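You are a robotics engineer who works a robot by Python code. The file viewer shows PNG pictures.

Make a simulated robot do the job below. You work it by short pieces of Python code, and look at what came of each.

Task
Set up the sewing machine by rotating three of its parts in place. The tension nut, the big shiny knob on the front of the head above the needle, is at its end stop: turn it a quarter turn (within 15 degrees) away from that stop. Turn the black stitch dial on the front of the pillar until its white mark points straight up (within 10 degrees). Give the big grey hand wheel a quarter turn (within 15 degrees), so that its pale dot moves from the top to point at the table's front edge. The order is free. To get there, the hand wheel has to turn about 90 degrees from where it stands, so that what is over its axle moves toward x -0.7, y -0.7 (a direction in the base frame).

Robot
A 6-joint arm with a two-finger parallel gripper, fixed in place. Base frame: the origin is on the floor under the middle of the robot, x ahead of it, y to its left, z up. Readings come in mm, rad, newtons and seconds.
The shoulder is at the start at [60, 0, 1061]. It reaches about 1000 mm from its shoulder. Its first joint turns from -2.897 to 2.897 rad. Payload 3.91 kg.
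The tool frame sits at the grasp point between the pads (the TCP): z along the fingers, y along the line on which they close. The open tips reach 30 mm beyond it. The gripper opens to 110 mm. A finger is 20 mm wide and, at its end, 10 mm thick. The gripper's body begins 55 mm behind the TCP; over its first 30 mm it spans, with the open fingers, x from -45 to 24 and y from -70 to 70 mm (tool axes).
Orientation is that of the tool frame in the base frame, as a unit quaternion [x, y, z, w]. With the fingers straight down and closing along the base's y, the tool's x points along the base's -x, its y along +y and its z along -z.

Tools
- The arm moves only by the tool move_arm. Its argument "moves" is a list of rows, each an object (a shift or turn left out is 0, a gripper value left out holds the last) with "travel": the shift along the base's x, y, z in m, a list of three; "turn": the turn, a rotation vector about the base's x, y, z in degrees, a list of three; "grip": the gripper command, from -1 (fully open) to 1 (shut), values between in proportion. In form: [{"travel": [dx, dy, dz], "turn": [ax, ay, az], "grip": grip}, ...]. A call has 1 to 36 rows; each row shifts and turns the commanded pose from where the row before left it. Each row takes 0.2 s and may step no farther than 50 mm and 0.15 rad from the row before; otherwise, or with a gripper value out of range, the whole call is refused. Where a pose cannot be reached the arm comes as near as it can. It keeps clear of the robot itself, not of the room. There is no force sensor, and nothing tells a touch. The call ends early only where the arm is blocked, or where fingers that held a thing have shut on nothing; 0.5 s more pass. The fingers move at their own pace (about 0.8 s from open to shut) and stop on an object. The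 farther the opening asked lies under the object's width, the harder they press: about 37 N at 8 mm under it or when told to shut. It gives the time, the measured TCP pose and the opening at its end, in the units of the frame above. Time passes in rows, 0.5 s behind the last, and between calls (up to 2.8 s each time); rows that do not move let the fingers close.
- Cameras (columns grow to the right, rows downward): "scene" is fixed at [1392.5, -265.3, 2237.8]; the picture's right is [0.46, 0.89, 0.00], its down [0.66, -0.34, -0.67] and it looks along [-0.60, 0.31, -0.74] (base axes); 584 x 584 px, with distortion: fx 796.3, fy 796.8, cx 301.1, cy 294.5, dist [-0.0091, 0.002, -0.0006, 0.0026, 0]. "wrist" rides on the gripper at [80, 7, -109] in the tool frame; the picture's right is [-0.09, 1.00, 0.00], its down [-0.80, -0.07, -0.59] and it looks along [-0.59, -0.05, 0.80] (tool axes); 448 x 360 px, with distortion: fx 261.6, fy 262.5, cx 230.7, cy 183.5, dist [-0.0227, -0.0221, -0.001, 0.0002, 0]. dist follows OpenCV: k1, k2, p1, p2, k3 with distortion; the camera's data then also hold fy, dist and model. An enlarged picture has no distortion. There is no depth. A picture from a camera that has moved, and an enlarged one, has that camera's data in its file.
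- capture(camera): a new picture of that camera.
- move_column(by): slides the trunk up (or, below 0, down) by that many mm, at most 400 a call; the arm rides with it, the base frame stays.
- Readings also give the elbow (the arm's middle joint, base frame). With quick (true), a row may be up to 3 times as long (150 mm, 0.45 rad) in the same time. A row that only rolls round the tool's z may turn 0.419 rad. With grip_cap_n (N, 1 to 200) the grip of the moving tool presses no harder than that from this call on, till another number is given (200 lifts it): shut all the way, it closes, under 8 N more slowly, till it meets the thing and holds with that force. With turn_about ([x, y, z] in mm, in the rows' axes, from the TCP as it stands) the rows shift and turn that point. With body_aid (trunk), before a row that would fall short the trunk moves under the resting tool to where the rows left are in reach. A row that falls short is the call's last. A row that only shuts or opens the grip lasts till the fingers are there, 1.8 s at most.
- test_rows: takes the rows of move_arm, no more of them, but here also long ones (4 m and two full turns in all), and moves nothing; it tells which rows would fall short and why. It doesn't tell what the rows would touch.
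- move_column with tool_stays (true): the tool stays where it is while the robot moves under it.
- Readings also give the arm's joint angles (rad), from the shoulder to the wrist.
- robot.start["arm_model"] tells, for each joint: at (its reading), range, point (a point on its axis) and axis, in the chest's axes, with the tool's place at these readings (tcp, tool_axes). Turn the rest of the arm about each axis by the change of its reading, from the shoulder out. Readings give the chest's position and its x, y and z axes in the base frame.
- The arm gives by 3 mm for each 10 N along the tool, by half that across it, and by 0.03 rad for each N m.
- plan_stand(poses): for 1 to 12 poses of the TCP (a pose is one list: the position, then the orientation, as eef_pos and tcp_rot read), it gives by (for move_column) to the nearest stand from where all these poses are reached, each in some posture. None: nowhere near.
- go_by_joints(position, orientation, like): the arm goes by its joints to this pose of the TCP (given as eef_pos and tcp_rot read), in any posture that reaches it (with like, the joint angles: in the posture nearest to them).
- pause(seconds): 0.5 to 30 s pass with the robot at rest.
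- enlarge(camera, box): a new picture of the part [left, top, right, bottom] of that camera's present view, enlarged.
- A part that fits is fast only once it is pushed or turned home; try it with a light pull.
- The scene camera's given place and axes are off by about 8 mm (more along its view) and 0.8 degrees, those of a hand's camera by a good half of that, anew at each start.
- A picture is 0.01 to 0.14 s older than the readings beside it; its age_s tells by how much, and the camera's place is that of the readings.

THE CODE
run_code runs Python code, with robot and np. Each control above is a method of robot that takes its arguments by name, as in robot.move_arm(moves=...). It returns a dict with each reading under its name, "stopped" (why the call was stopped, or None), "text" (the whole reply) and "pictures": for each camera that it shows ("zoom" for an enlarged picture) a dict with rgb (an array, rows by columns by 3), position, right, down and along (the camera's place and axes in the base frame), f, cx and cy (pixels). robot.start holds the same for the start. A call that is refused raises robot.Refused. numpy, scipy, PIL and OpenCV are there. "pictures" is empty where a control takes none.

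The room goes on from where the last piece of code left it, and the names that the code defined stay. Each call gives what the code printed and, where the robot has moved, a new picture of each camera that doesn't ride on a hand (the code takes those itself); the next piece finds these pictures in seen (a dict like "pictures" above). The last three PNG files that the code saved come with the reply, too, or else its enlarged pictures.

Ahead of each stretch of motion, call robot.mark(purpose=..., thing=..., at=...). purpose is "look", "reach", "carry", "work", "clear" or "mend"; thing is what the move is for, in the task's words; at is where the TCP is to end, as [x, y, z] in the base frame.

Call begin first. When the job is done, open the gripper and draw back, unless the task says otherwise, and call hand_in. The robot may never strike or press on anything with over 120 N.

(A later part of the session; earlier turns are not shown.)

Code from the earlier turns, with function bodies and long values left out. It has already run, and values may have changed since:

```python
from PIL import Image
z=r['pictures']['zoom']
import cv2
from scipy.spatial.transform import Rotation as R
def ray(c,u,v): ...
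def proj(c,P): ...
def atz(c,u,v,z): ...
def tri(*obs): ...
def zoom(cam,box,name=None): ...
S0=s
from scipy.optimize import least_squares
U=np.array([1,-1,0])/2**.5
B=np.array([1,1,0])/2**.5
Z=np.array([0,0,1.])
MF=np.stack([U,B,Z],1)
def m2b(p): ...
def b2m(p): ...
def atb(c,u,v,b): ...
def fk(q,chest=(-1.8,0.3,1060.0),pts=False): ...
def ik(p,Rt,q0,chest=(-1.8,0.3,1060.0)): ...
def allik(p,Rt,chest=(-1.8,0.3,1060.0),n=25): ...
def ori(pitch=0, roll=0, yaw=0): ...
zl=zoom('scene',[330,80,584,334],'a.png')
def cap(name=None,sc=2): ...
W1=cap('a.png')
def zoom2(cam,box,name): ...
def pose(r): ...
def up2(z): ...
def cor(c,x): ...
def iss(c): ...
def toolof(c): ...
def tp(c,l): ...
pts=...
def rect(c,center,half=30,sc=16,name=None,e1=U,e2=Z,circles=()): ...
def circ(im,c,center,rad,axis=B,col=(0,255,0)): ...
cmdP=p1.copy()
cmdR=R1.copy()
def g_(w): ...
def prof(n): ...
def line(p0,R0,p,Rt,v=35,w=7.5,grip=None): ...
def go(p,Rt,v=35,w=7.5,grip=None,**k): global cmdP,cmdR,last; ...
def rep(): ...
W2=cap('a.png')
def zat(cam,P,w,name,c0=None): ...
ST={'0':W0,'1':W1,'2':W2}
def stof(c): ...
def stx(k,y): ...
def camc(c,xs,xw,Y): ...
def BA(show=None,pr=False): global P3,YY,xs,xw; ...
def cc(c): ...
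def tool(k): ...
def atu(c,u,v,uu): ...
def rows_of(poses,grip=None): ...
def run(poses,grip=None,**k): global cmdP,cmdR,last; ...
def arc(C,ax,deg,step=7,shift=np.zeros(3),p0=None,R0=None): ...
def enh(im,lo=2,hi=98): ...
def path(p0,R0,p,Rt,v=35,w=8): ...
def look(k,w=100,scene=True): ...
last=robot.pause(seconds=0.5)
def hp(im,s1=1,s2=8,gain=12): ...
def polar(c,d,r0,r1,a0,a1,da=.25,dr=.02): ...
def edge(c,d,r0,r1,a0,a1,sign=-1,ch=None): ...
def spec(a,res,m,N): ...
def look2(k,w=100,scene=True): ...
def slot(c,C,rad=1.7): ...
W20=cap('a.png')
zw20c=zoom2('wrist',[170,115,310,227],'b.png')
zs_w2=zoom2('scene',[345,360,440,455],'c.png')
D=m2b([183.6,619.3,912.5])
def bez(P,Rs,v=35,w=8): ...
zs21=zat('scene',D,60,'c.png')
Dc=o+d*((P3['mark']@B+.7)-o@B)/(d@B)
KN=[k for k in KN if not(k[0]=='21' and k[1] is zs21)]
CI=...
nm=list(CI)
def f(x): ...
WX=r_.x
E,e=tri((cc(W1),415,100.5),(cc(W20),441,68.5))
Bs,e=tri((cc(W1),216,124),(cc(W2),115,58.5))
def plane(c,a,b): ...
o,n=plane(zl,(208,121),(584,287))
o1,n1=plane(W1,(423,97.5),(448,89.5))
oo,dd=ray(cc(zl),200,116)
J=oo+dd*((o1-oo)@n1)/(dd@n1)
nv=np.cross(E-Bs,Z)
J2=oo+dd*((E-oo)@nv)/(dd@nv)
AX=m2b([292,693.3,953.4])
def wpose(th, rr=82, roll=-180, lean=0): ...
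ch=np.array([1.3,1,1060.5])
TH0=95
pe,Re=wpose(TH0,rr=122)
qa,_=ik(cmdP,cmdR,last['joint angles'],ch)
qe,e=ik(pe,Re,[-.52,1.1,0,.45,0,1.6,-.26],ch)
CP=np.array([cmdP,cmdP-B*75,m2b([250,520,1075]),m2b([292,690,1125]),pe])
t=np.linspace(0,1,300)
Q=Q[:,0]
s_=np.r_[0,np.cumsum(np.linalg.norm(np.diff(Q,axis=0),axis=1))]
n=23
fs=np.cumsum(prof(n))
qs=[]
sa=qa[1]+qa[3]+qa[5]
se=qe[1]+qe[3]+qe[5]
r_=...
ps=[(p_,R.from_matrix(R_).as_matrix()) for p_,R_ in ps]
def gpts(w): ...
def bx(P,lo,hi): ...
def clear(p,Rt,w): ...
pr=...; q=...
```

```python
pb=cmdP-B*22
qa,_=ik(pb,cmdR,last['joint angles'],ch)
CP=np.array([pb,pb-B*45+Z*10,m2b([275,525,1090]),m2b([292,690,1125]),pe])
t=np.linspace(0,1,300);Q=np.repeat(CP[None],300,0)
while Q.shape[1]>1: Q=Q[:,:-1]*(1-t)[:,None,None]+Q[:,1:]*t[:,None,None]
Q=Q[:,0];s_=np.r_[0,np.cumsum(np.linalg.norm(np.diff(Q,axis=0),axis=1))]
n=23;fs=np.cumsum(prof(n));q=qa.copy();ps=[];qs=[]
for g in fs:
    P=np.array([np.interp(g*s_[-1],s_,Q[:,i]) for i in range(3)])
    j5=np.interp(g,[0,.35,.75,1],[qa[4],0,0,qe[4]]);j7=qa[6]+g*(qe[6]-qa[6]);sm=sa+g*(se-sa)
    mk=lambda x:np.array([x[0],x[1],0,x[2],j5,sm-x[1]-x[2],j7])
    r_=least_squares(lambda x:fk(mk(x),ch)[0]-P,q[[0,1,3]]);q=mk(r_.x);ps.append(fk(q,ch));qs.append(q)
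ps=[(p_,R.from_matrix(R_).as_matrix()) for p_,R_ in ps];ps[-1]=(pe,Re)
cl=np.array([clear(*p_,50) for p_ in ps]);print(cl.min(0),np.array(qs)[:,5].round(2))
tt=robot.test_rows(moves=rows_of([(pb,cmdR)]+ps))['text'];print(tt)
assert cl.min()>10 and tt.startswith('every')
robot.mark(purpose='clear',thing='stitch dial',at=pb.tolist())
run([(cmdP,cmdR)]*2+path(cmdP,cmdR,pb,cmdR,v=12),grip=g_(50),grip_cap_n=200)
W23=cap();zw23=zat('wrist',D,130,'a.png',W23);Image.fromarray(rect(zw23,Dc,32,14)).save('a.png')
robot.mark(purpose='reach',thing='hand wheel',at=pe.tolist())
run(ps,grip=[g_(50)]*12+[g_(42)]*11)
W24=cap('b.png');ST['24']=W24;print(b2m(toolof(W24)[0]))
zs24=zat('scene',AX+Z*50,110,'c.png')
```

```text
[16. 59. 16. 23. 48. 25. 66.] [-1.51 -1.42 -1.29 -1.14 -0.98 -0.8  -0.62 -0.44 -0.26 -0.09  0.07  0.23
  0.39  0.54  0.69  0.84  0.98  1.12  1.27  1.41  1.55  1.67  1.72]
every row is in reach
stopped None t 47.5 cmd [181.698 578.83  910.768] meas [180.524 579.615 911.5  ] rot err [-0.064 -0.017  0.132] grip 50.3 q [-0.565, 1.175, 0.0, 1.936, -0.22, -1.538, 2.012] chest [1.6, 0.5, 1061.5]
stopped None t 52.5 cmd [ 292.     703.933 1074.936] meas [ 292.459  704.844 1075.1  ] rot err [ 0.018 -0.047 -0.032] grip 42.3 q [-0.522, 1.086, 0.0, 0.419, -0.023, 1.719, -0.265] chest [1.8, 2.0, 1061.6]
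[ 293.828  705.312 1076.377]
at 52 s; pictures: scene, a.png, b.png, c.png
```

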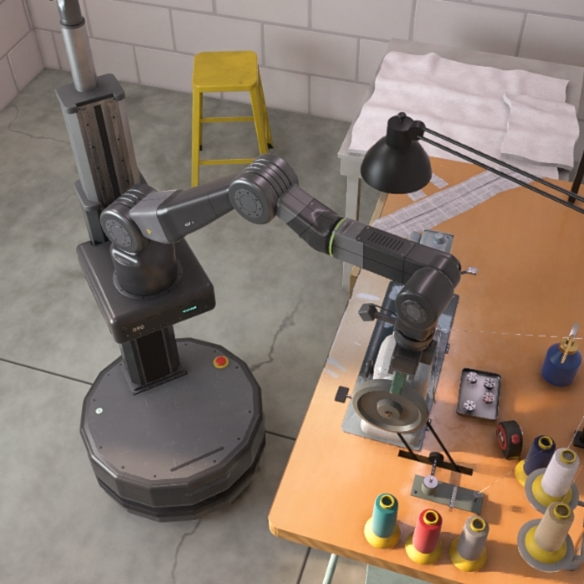

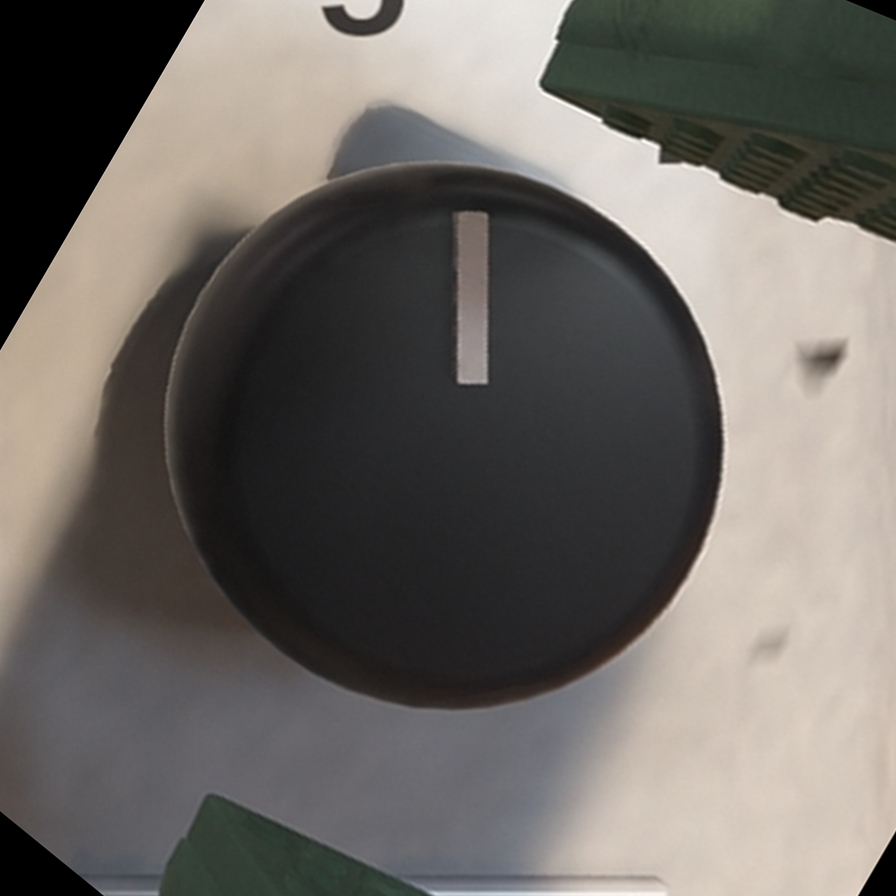

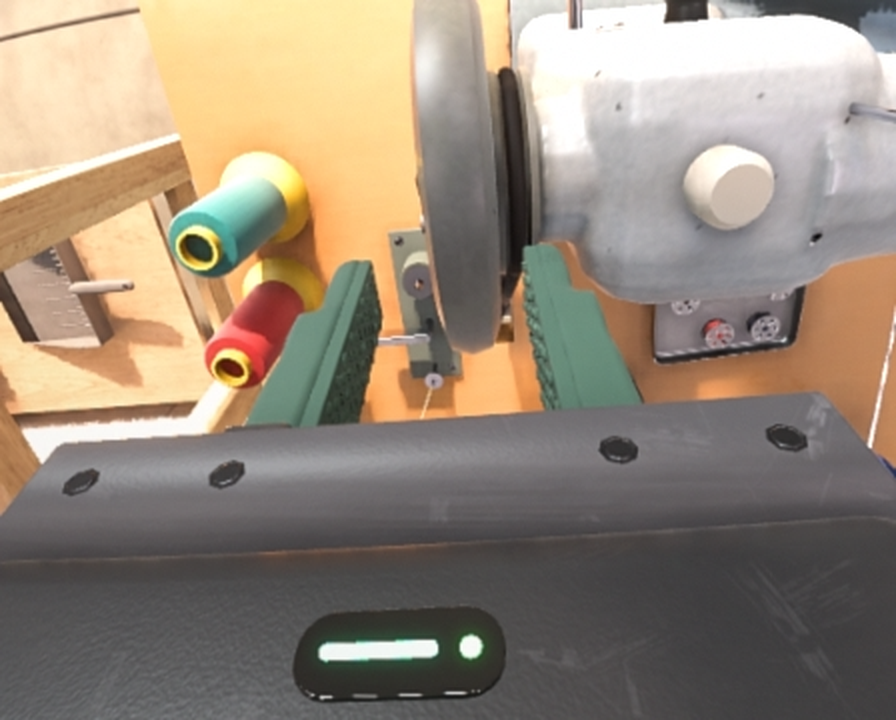

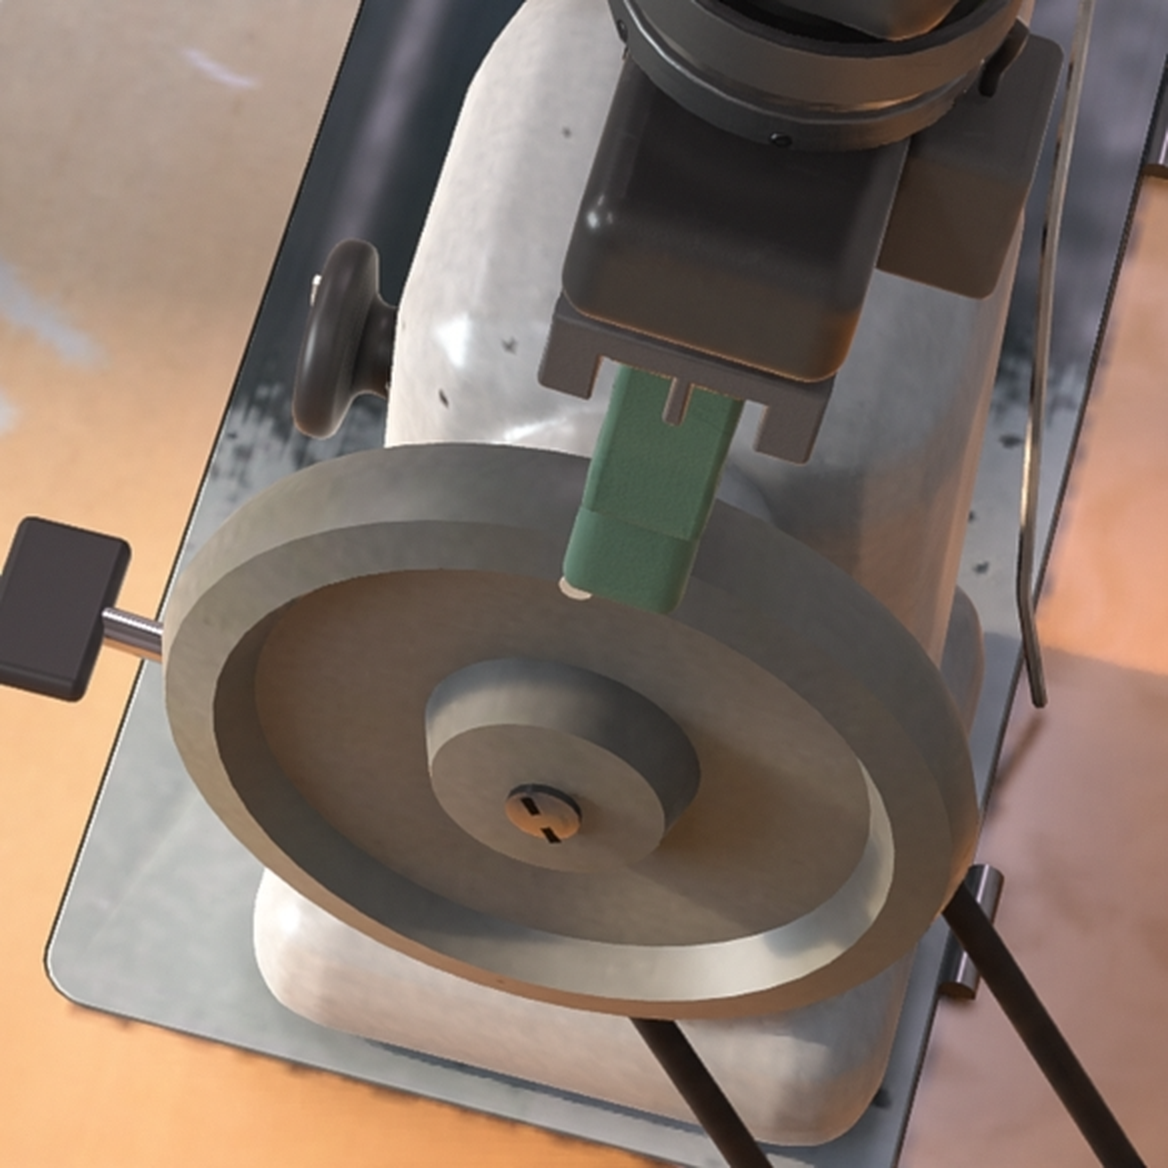

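```python
zw24=zoom2('wrist',[110,0,360,200],'a.png')
im=zw24['rgb'].copy()
for i,n_ in enumerate(nm):
    if n_ in('back','out','ridge','pul','pul2'): circ(im,zw24,m2b([WX[2+2*i],WX[0],WX[1]]),WX[3+2*i],axis=U)
Image.fromarray(im).save('b.png')
im=zs24['rgb'].copy();p,Rt=toolof(W24)
for x in(-10,10):
    for y,z_ in((-21.7,30),(-31,27),(-31,5)): cv2.circle(im,tuple(proj(cc(zs24),p+Rt@np.array([x,y,z_])).round().astype(int)),3,(255,0,0),-1)
Image.fromarray(im[350:750,450:850]).resize((800,800)).save('c.png')
```

```text
at 52 s; pictures: a.png, b.png, c.png
```

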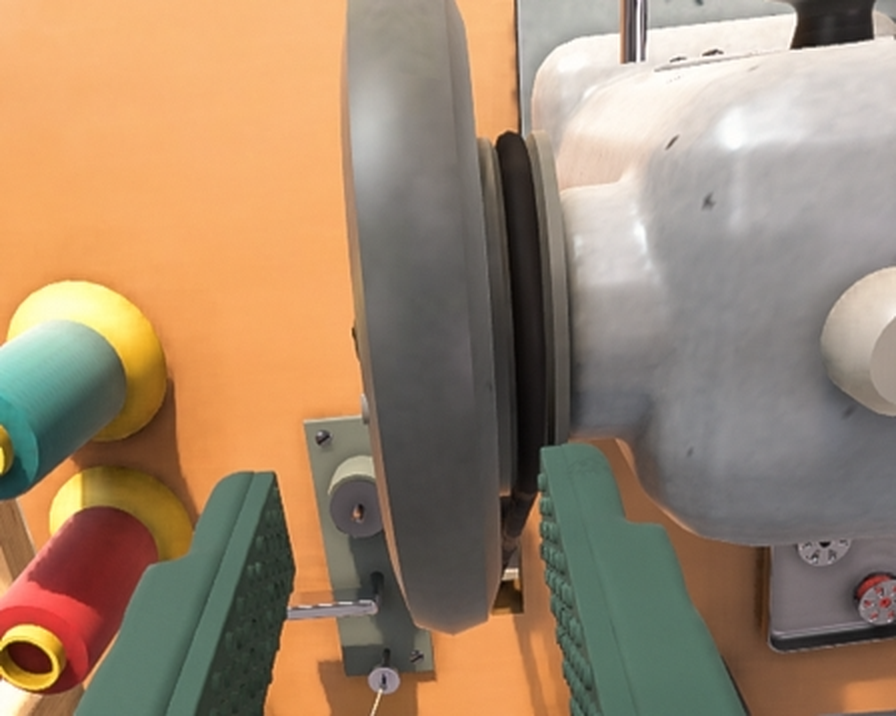

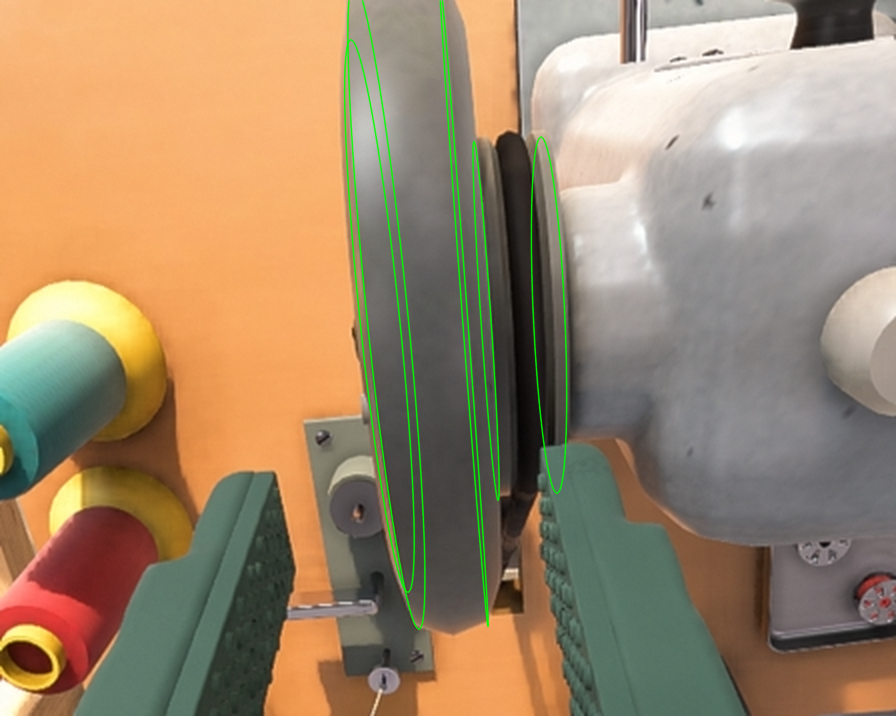

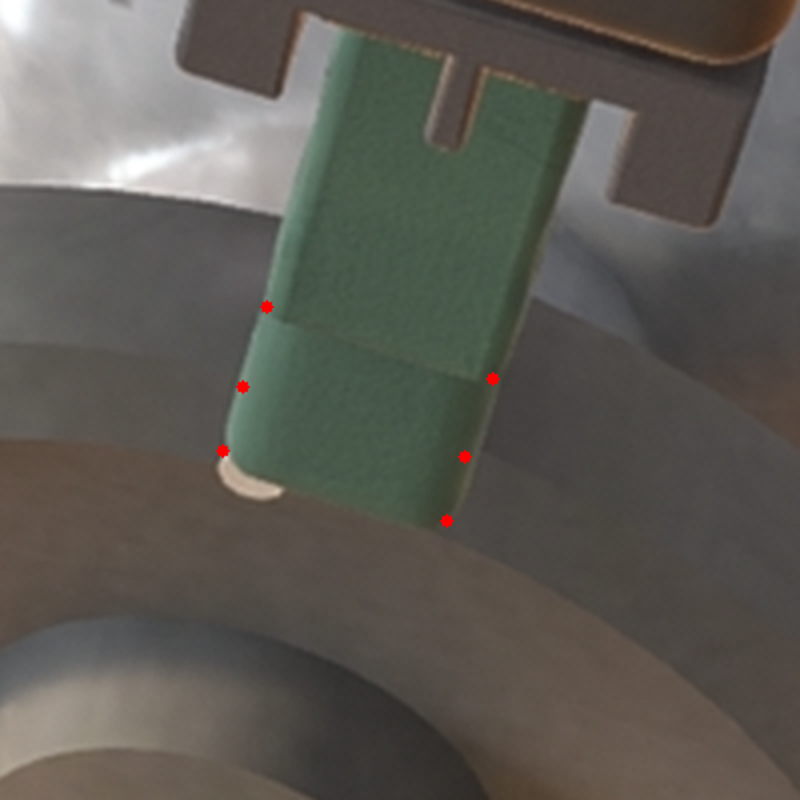

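```python
AX=m2b([288.9,692.4,952.1])
pg,Rg=wpose(TH0)
robot.mark(purpose='reach',thing='hand wheel',at=pg.tolist())
run(path(cmdP,cmdR,pg,Rg,v=16))
ps=arc(AX,U,90,4.5)
print(b2m(ps[-1][0]),len(ps));tt=robot.test_rows(moves=rows_of(ps))['text'];print(tt)
assert tt.startswith('every') and last['stopped'] is None and ps[-1][0]@B<650
robot.mark(purpose='work',thing='hand wheel',at=ps[-1][0].tolist())
run([(cmdP,cmdR)]*2,grip=1,grip_cap_n=30)
assert 18<last['grip_width']<28
run(ps)
W25=cap('a.png')
zs25=zoom2('scene',[335,355,445,465],'b.png')
```

```text
stopped None t 53.6 cmd [ 288.9    699.547 1033.788] meas [ 288.57   700.531 1034.9  ] rot err [ 0.167  0.015 -0.034] grip 42.3 q [-0.525, 1.084, 0.0, 0.534, -0.023, 1.606, -0.257] chest [1.8, 2.0, 1061.6]
[288.9   610.712 959.247] 22
every row is in reach
stopped None t 54.8 cmd [ 288.9    699.547 1033.788] meas [ 288.853  700.531 1034.6  ] rot err [-0.495 -0.088 -0.136] grip 25.4 q [-0.525, 1.089, 0.0, 0.527, -0.023, 1.614, -0.258] chest [1.6, 2.0, 1061.6]
stopped None t 59.7 cmd [288.9   610.712 959.247] meas [290.338 609.243 959.6  ] rot err [0.379 0.073 0.031] grip 25.4 q [-0.086, 0.998, 0.0, 1.604, 2.334, 1.093, -2.759] chest [2.1, 0.2, 1060.5]
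at 60 s; pictures: scene, a.png, b.png
```

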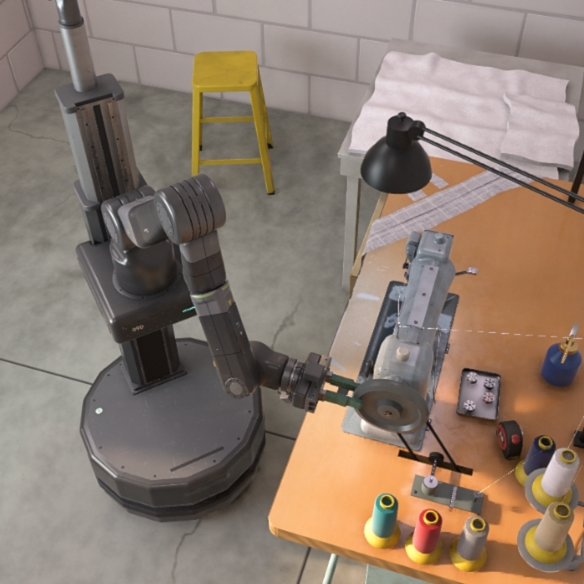

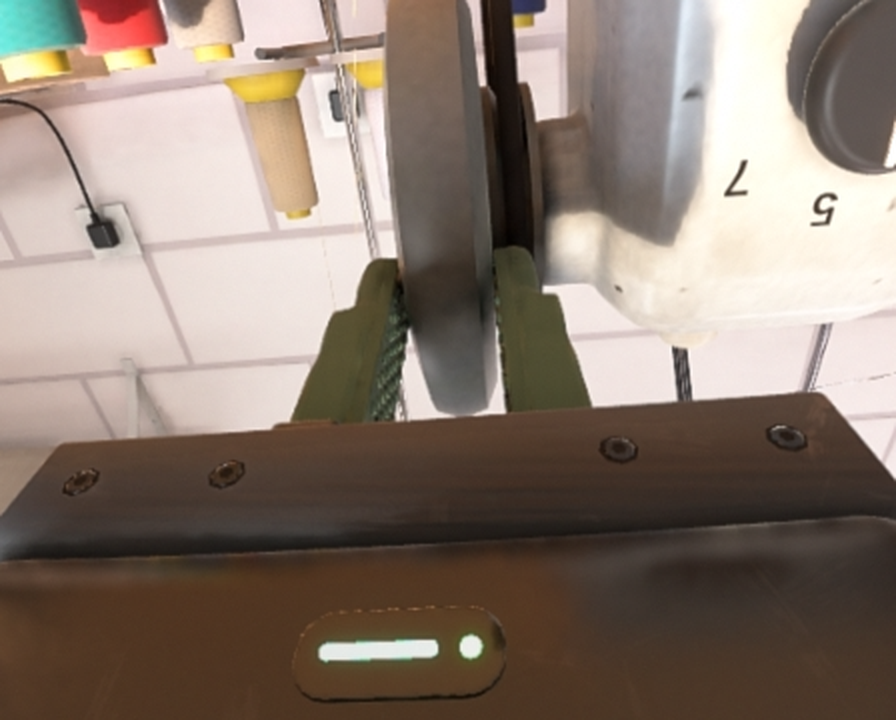

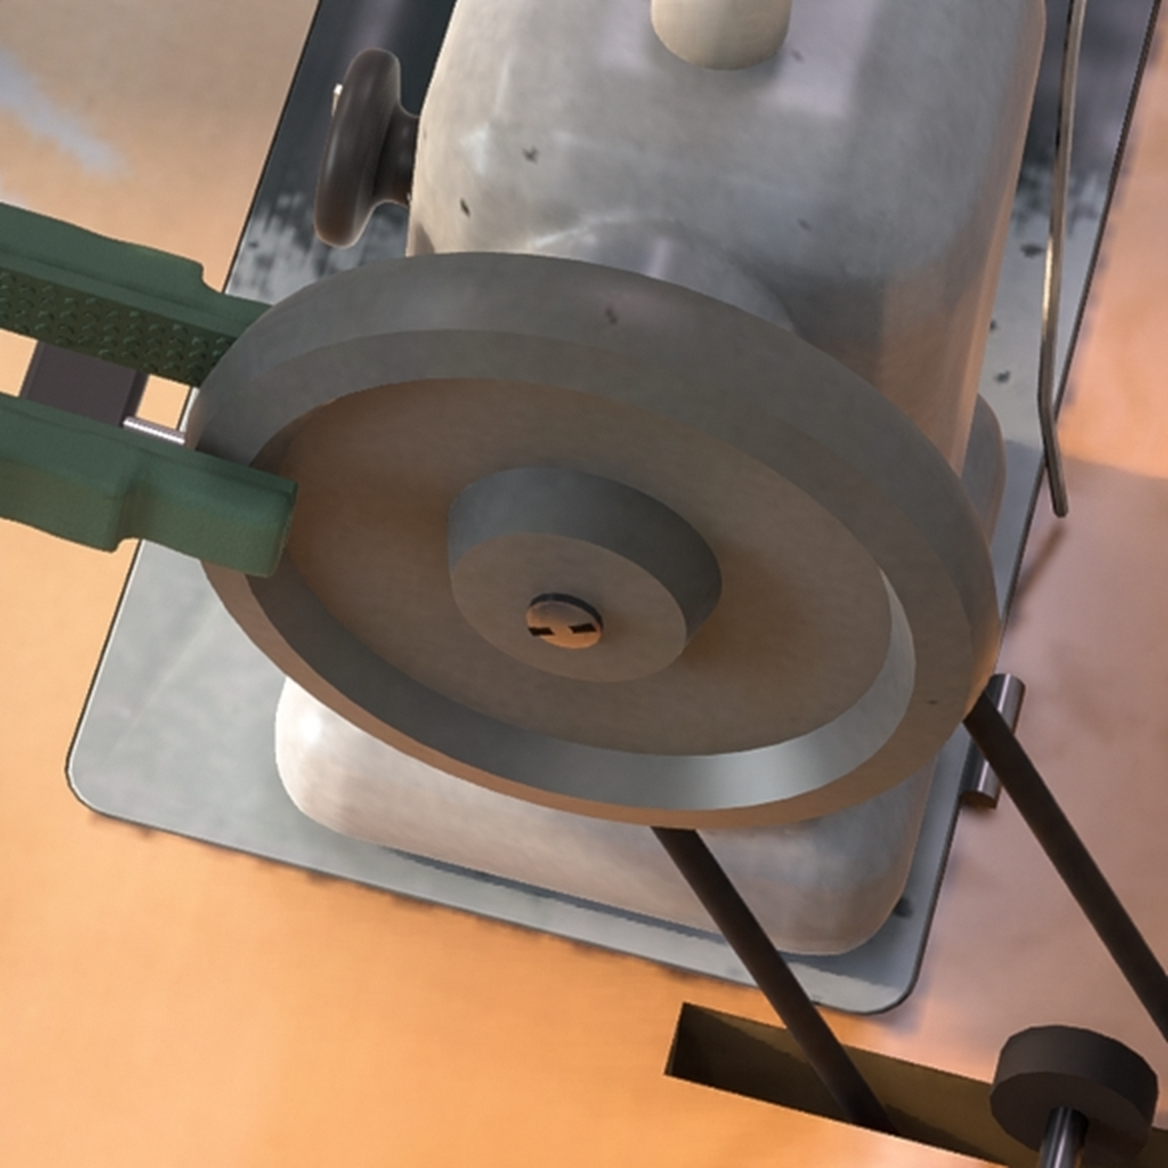

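```python
def wang(c,u,v,uu=301.5):
    P=atu(c,u,v,uu);return np.degrees(np.arctan2(-(P[1]-WX[0]),P[2]-WX[1])),np.hypot(P[1]-WX[0],P[2]-WX[1])
a0,a1=wang(zs_w2,481,853),wang(zs25,932,702);d=(a1[0]-a0[0])%360;print(a0,a1,d)
assert abs(d-90)<6
pf=cmdP-cmdR[:,2]*85
ps=[(cmdP,cmdR)]*2+path(cmdP,cmdR,pf,cmdR,v=22)
print(robot.test_rows(moves=rows_of(ps))['text'],len(ps),clear(*ps[3],110))
robot.mark(purpose='clear',thing='hand wheel',at=pf.tolist())
run(ps,grip=[g_(55)]*4+[-1]*(len(ps)-4),grip_cap_n=200)
zs26=zoom2('scene',[335,355,445,465],'a.png')
W26=cap();zw26=zat('wrist',D,70,'b.png',W26);Image.fromarray(rect(zw26,Dc,32,10)).save('b.png')
zs26n=zat('scene',P3['hub']-B*10,50,'c.png')
```

```text
(np.float64(176.33713426116455), np.float64(66.74060472739178)) (np.float64(-93.15205943956953), np.float64(67.4928087396817)) 90.51080629926594
every row is in reach 8 [19. 86. 35. 41. 41. 77. 98.]
stopped None t 62.7 cmd [288.9   526.035 966.655] meas [289.419 526.017 965.4  ] rot err [-0.135  0.103 -0.121] grip 110.3 q [0.045, 0.942, 0.0, 1.789, 2.239, 1.215, -2.82] chest [1.4, 0.5, 1061.2]
Traceback (most recent call last):
  File "code47", line 12, in <module>
    W26=cap();zw26=zat('wrist',D,70,'b.png',W26);Image.fromarray(rect(zw26,Dc,32,10)).save('b.png')
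                   ~~~^^^^^^^^^^^^^^^^^^^^^^^^^^
  File "code11", line 29, in zat
    return zoom2(cam,[int(round(u-w/2)),int(round(v-h/2)),int(round(u-w/2))+int(w),int(round(v-h/2))+int(h)],name)
  File "code8", line 3, in zoom2
    z=zoom(cam,box)
  File "code2", line 29, in zoom
    z=robot.enlarge(camera=cam,box=box)['pictures']['zoom']
      ~~~~~~~~~~~~~^^^^^^^^^^^^^^^^^^^^
Refused: -2 is not a number from 0 to 360
at 63 s; pictures: scene, a.png
```

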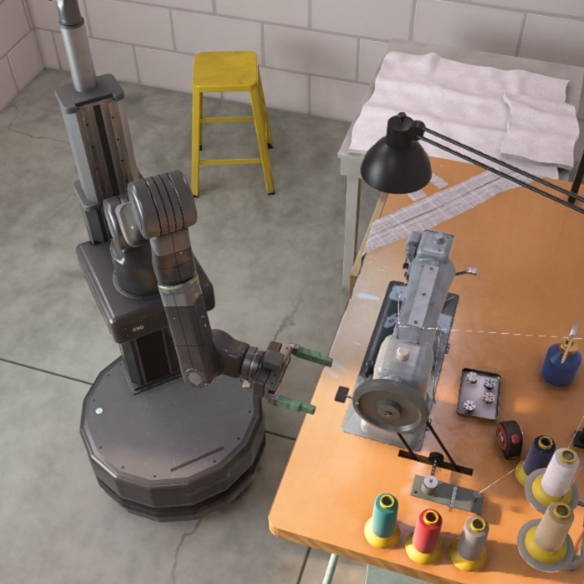

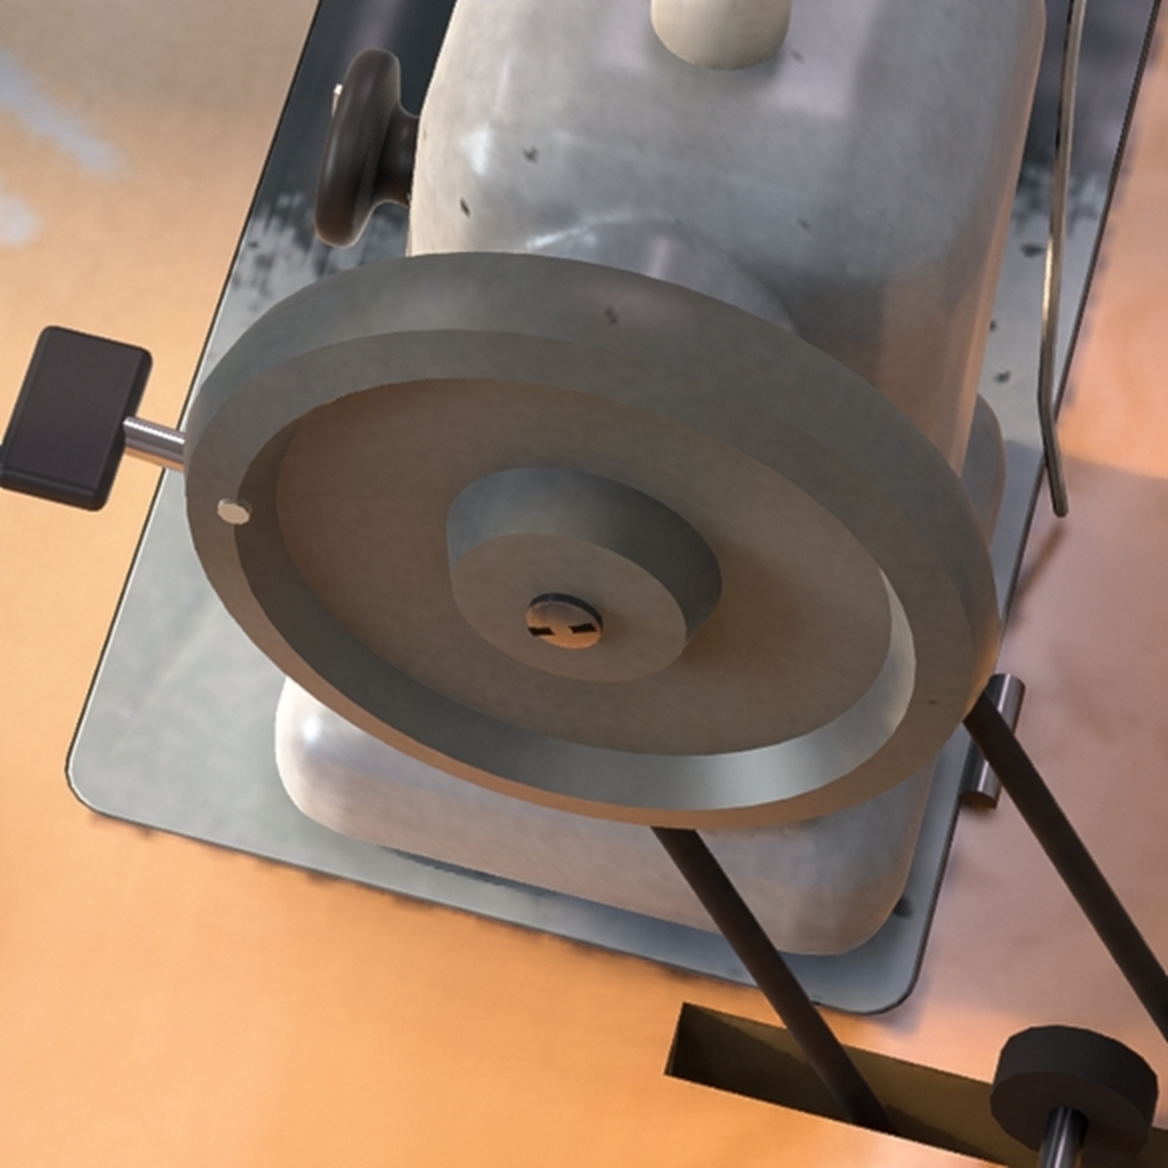

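```python
print('dot',wang(zs_w2,568,397,303),wang(zs26,232,513,303))
u,v=proj(cc(W26),D);u=int(min(u,408))
zw26=zoom2('wrist',[u-40,0,u+40,64],'a.png');Image.fromarray(rect(zw26,Dc,32,10)).save('a.png')
S1=robot.capture(camera='scene')['pictures']['scene']
Image.fromarray(np.hstack([S0['rgb'][:,250:],S1['rgb'][:,250:]])).resize((1336,1168),Image.LANCZOS).save('b.png')
```

```text
dot (np.float64(0.3525373211002268), np.float64(64.34015943371476)) (np.float64(89.76656245722658), np.float64(63.95278467215312))
at 63 s; pictures: a.png, b.png
```

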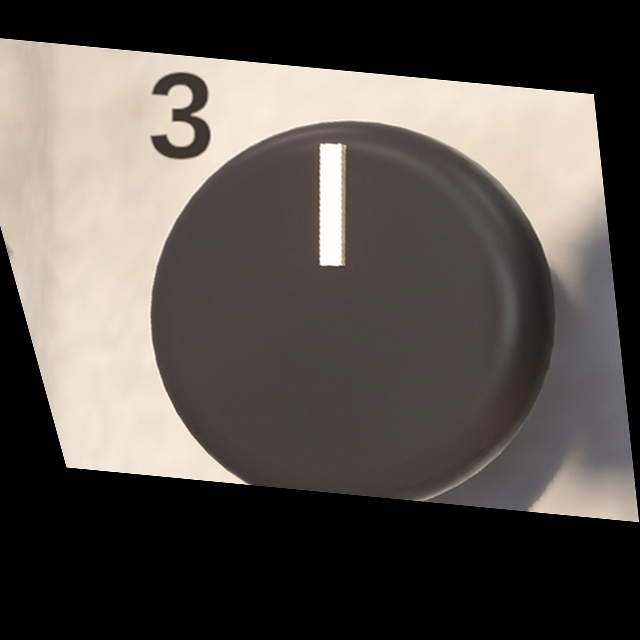

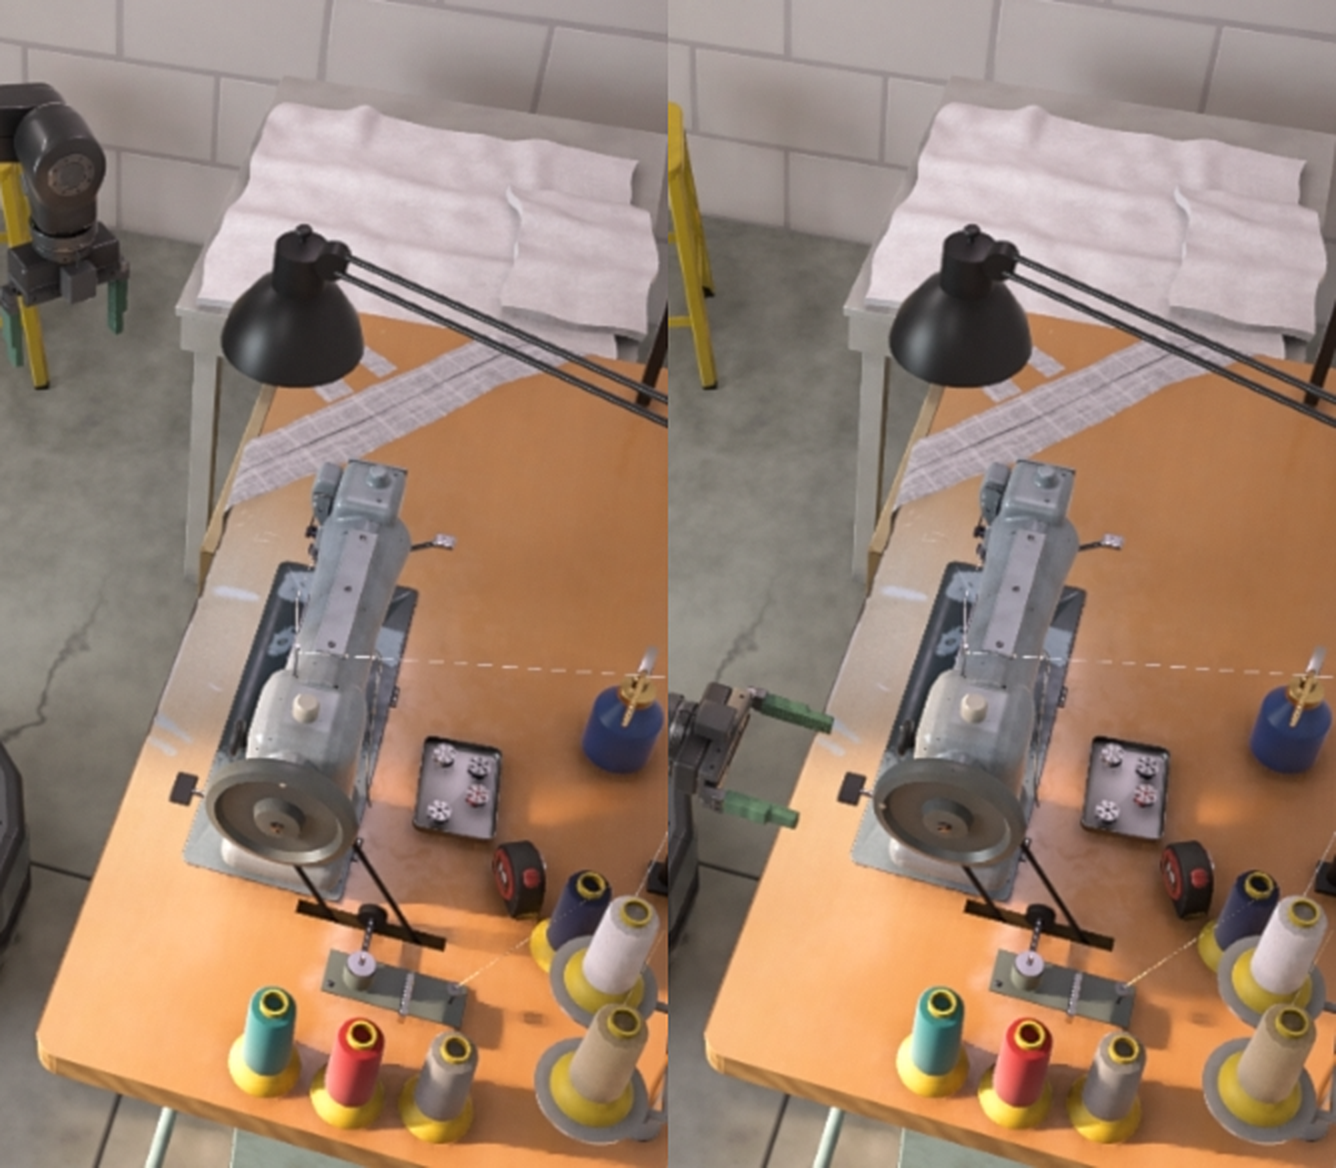

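Request:
hand_in()

```text
Handed in.
```

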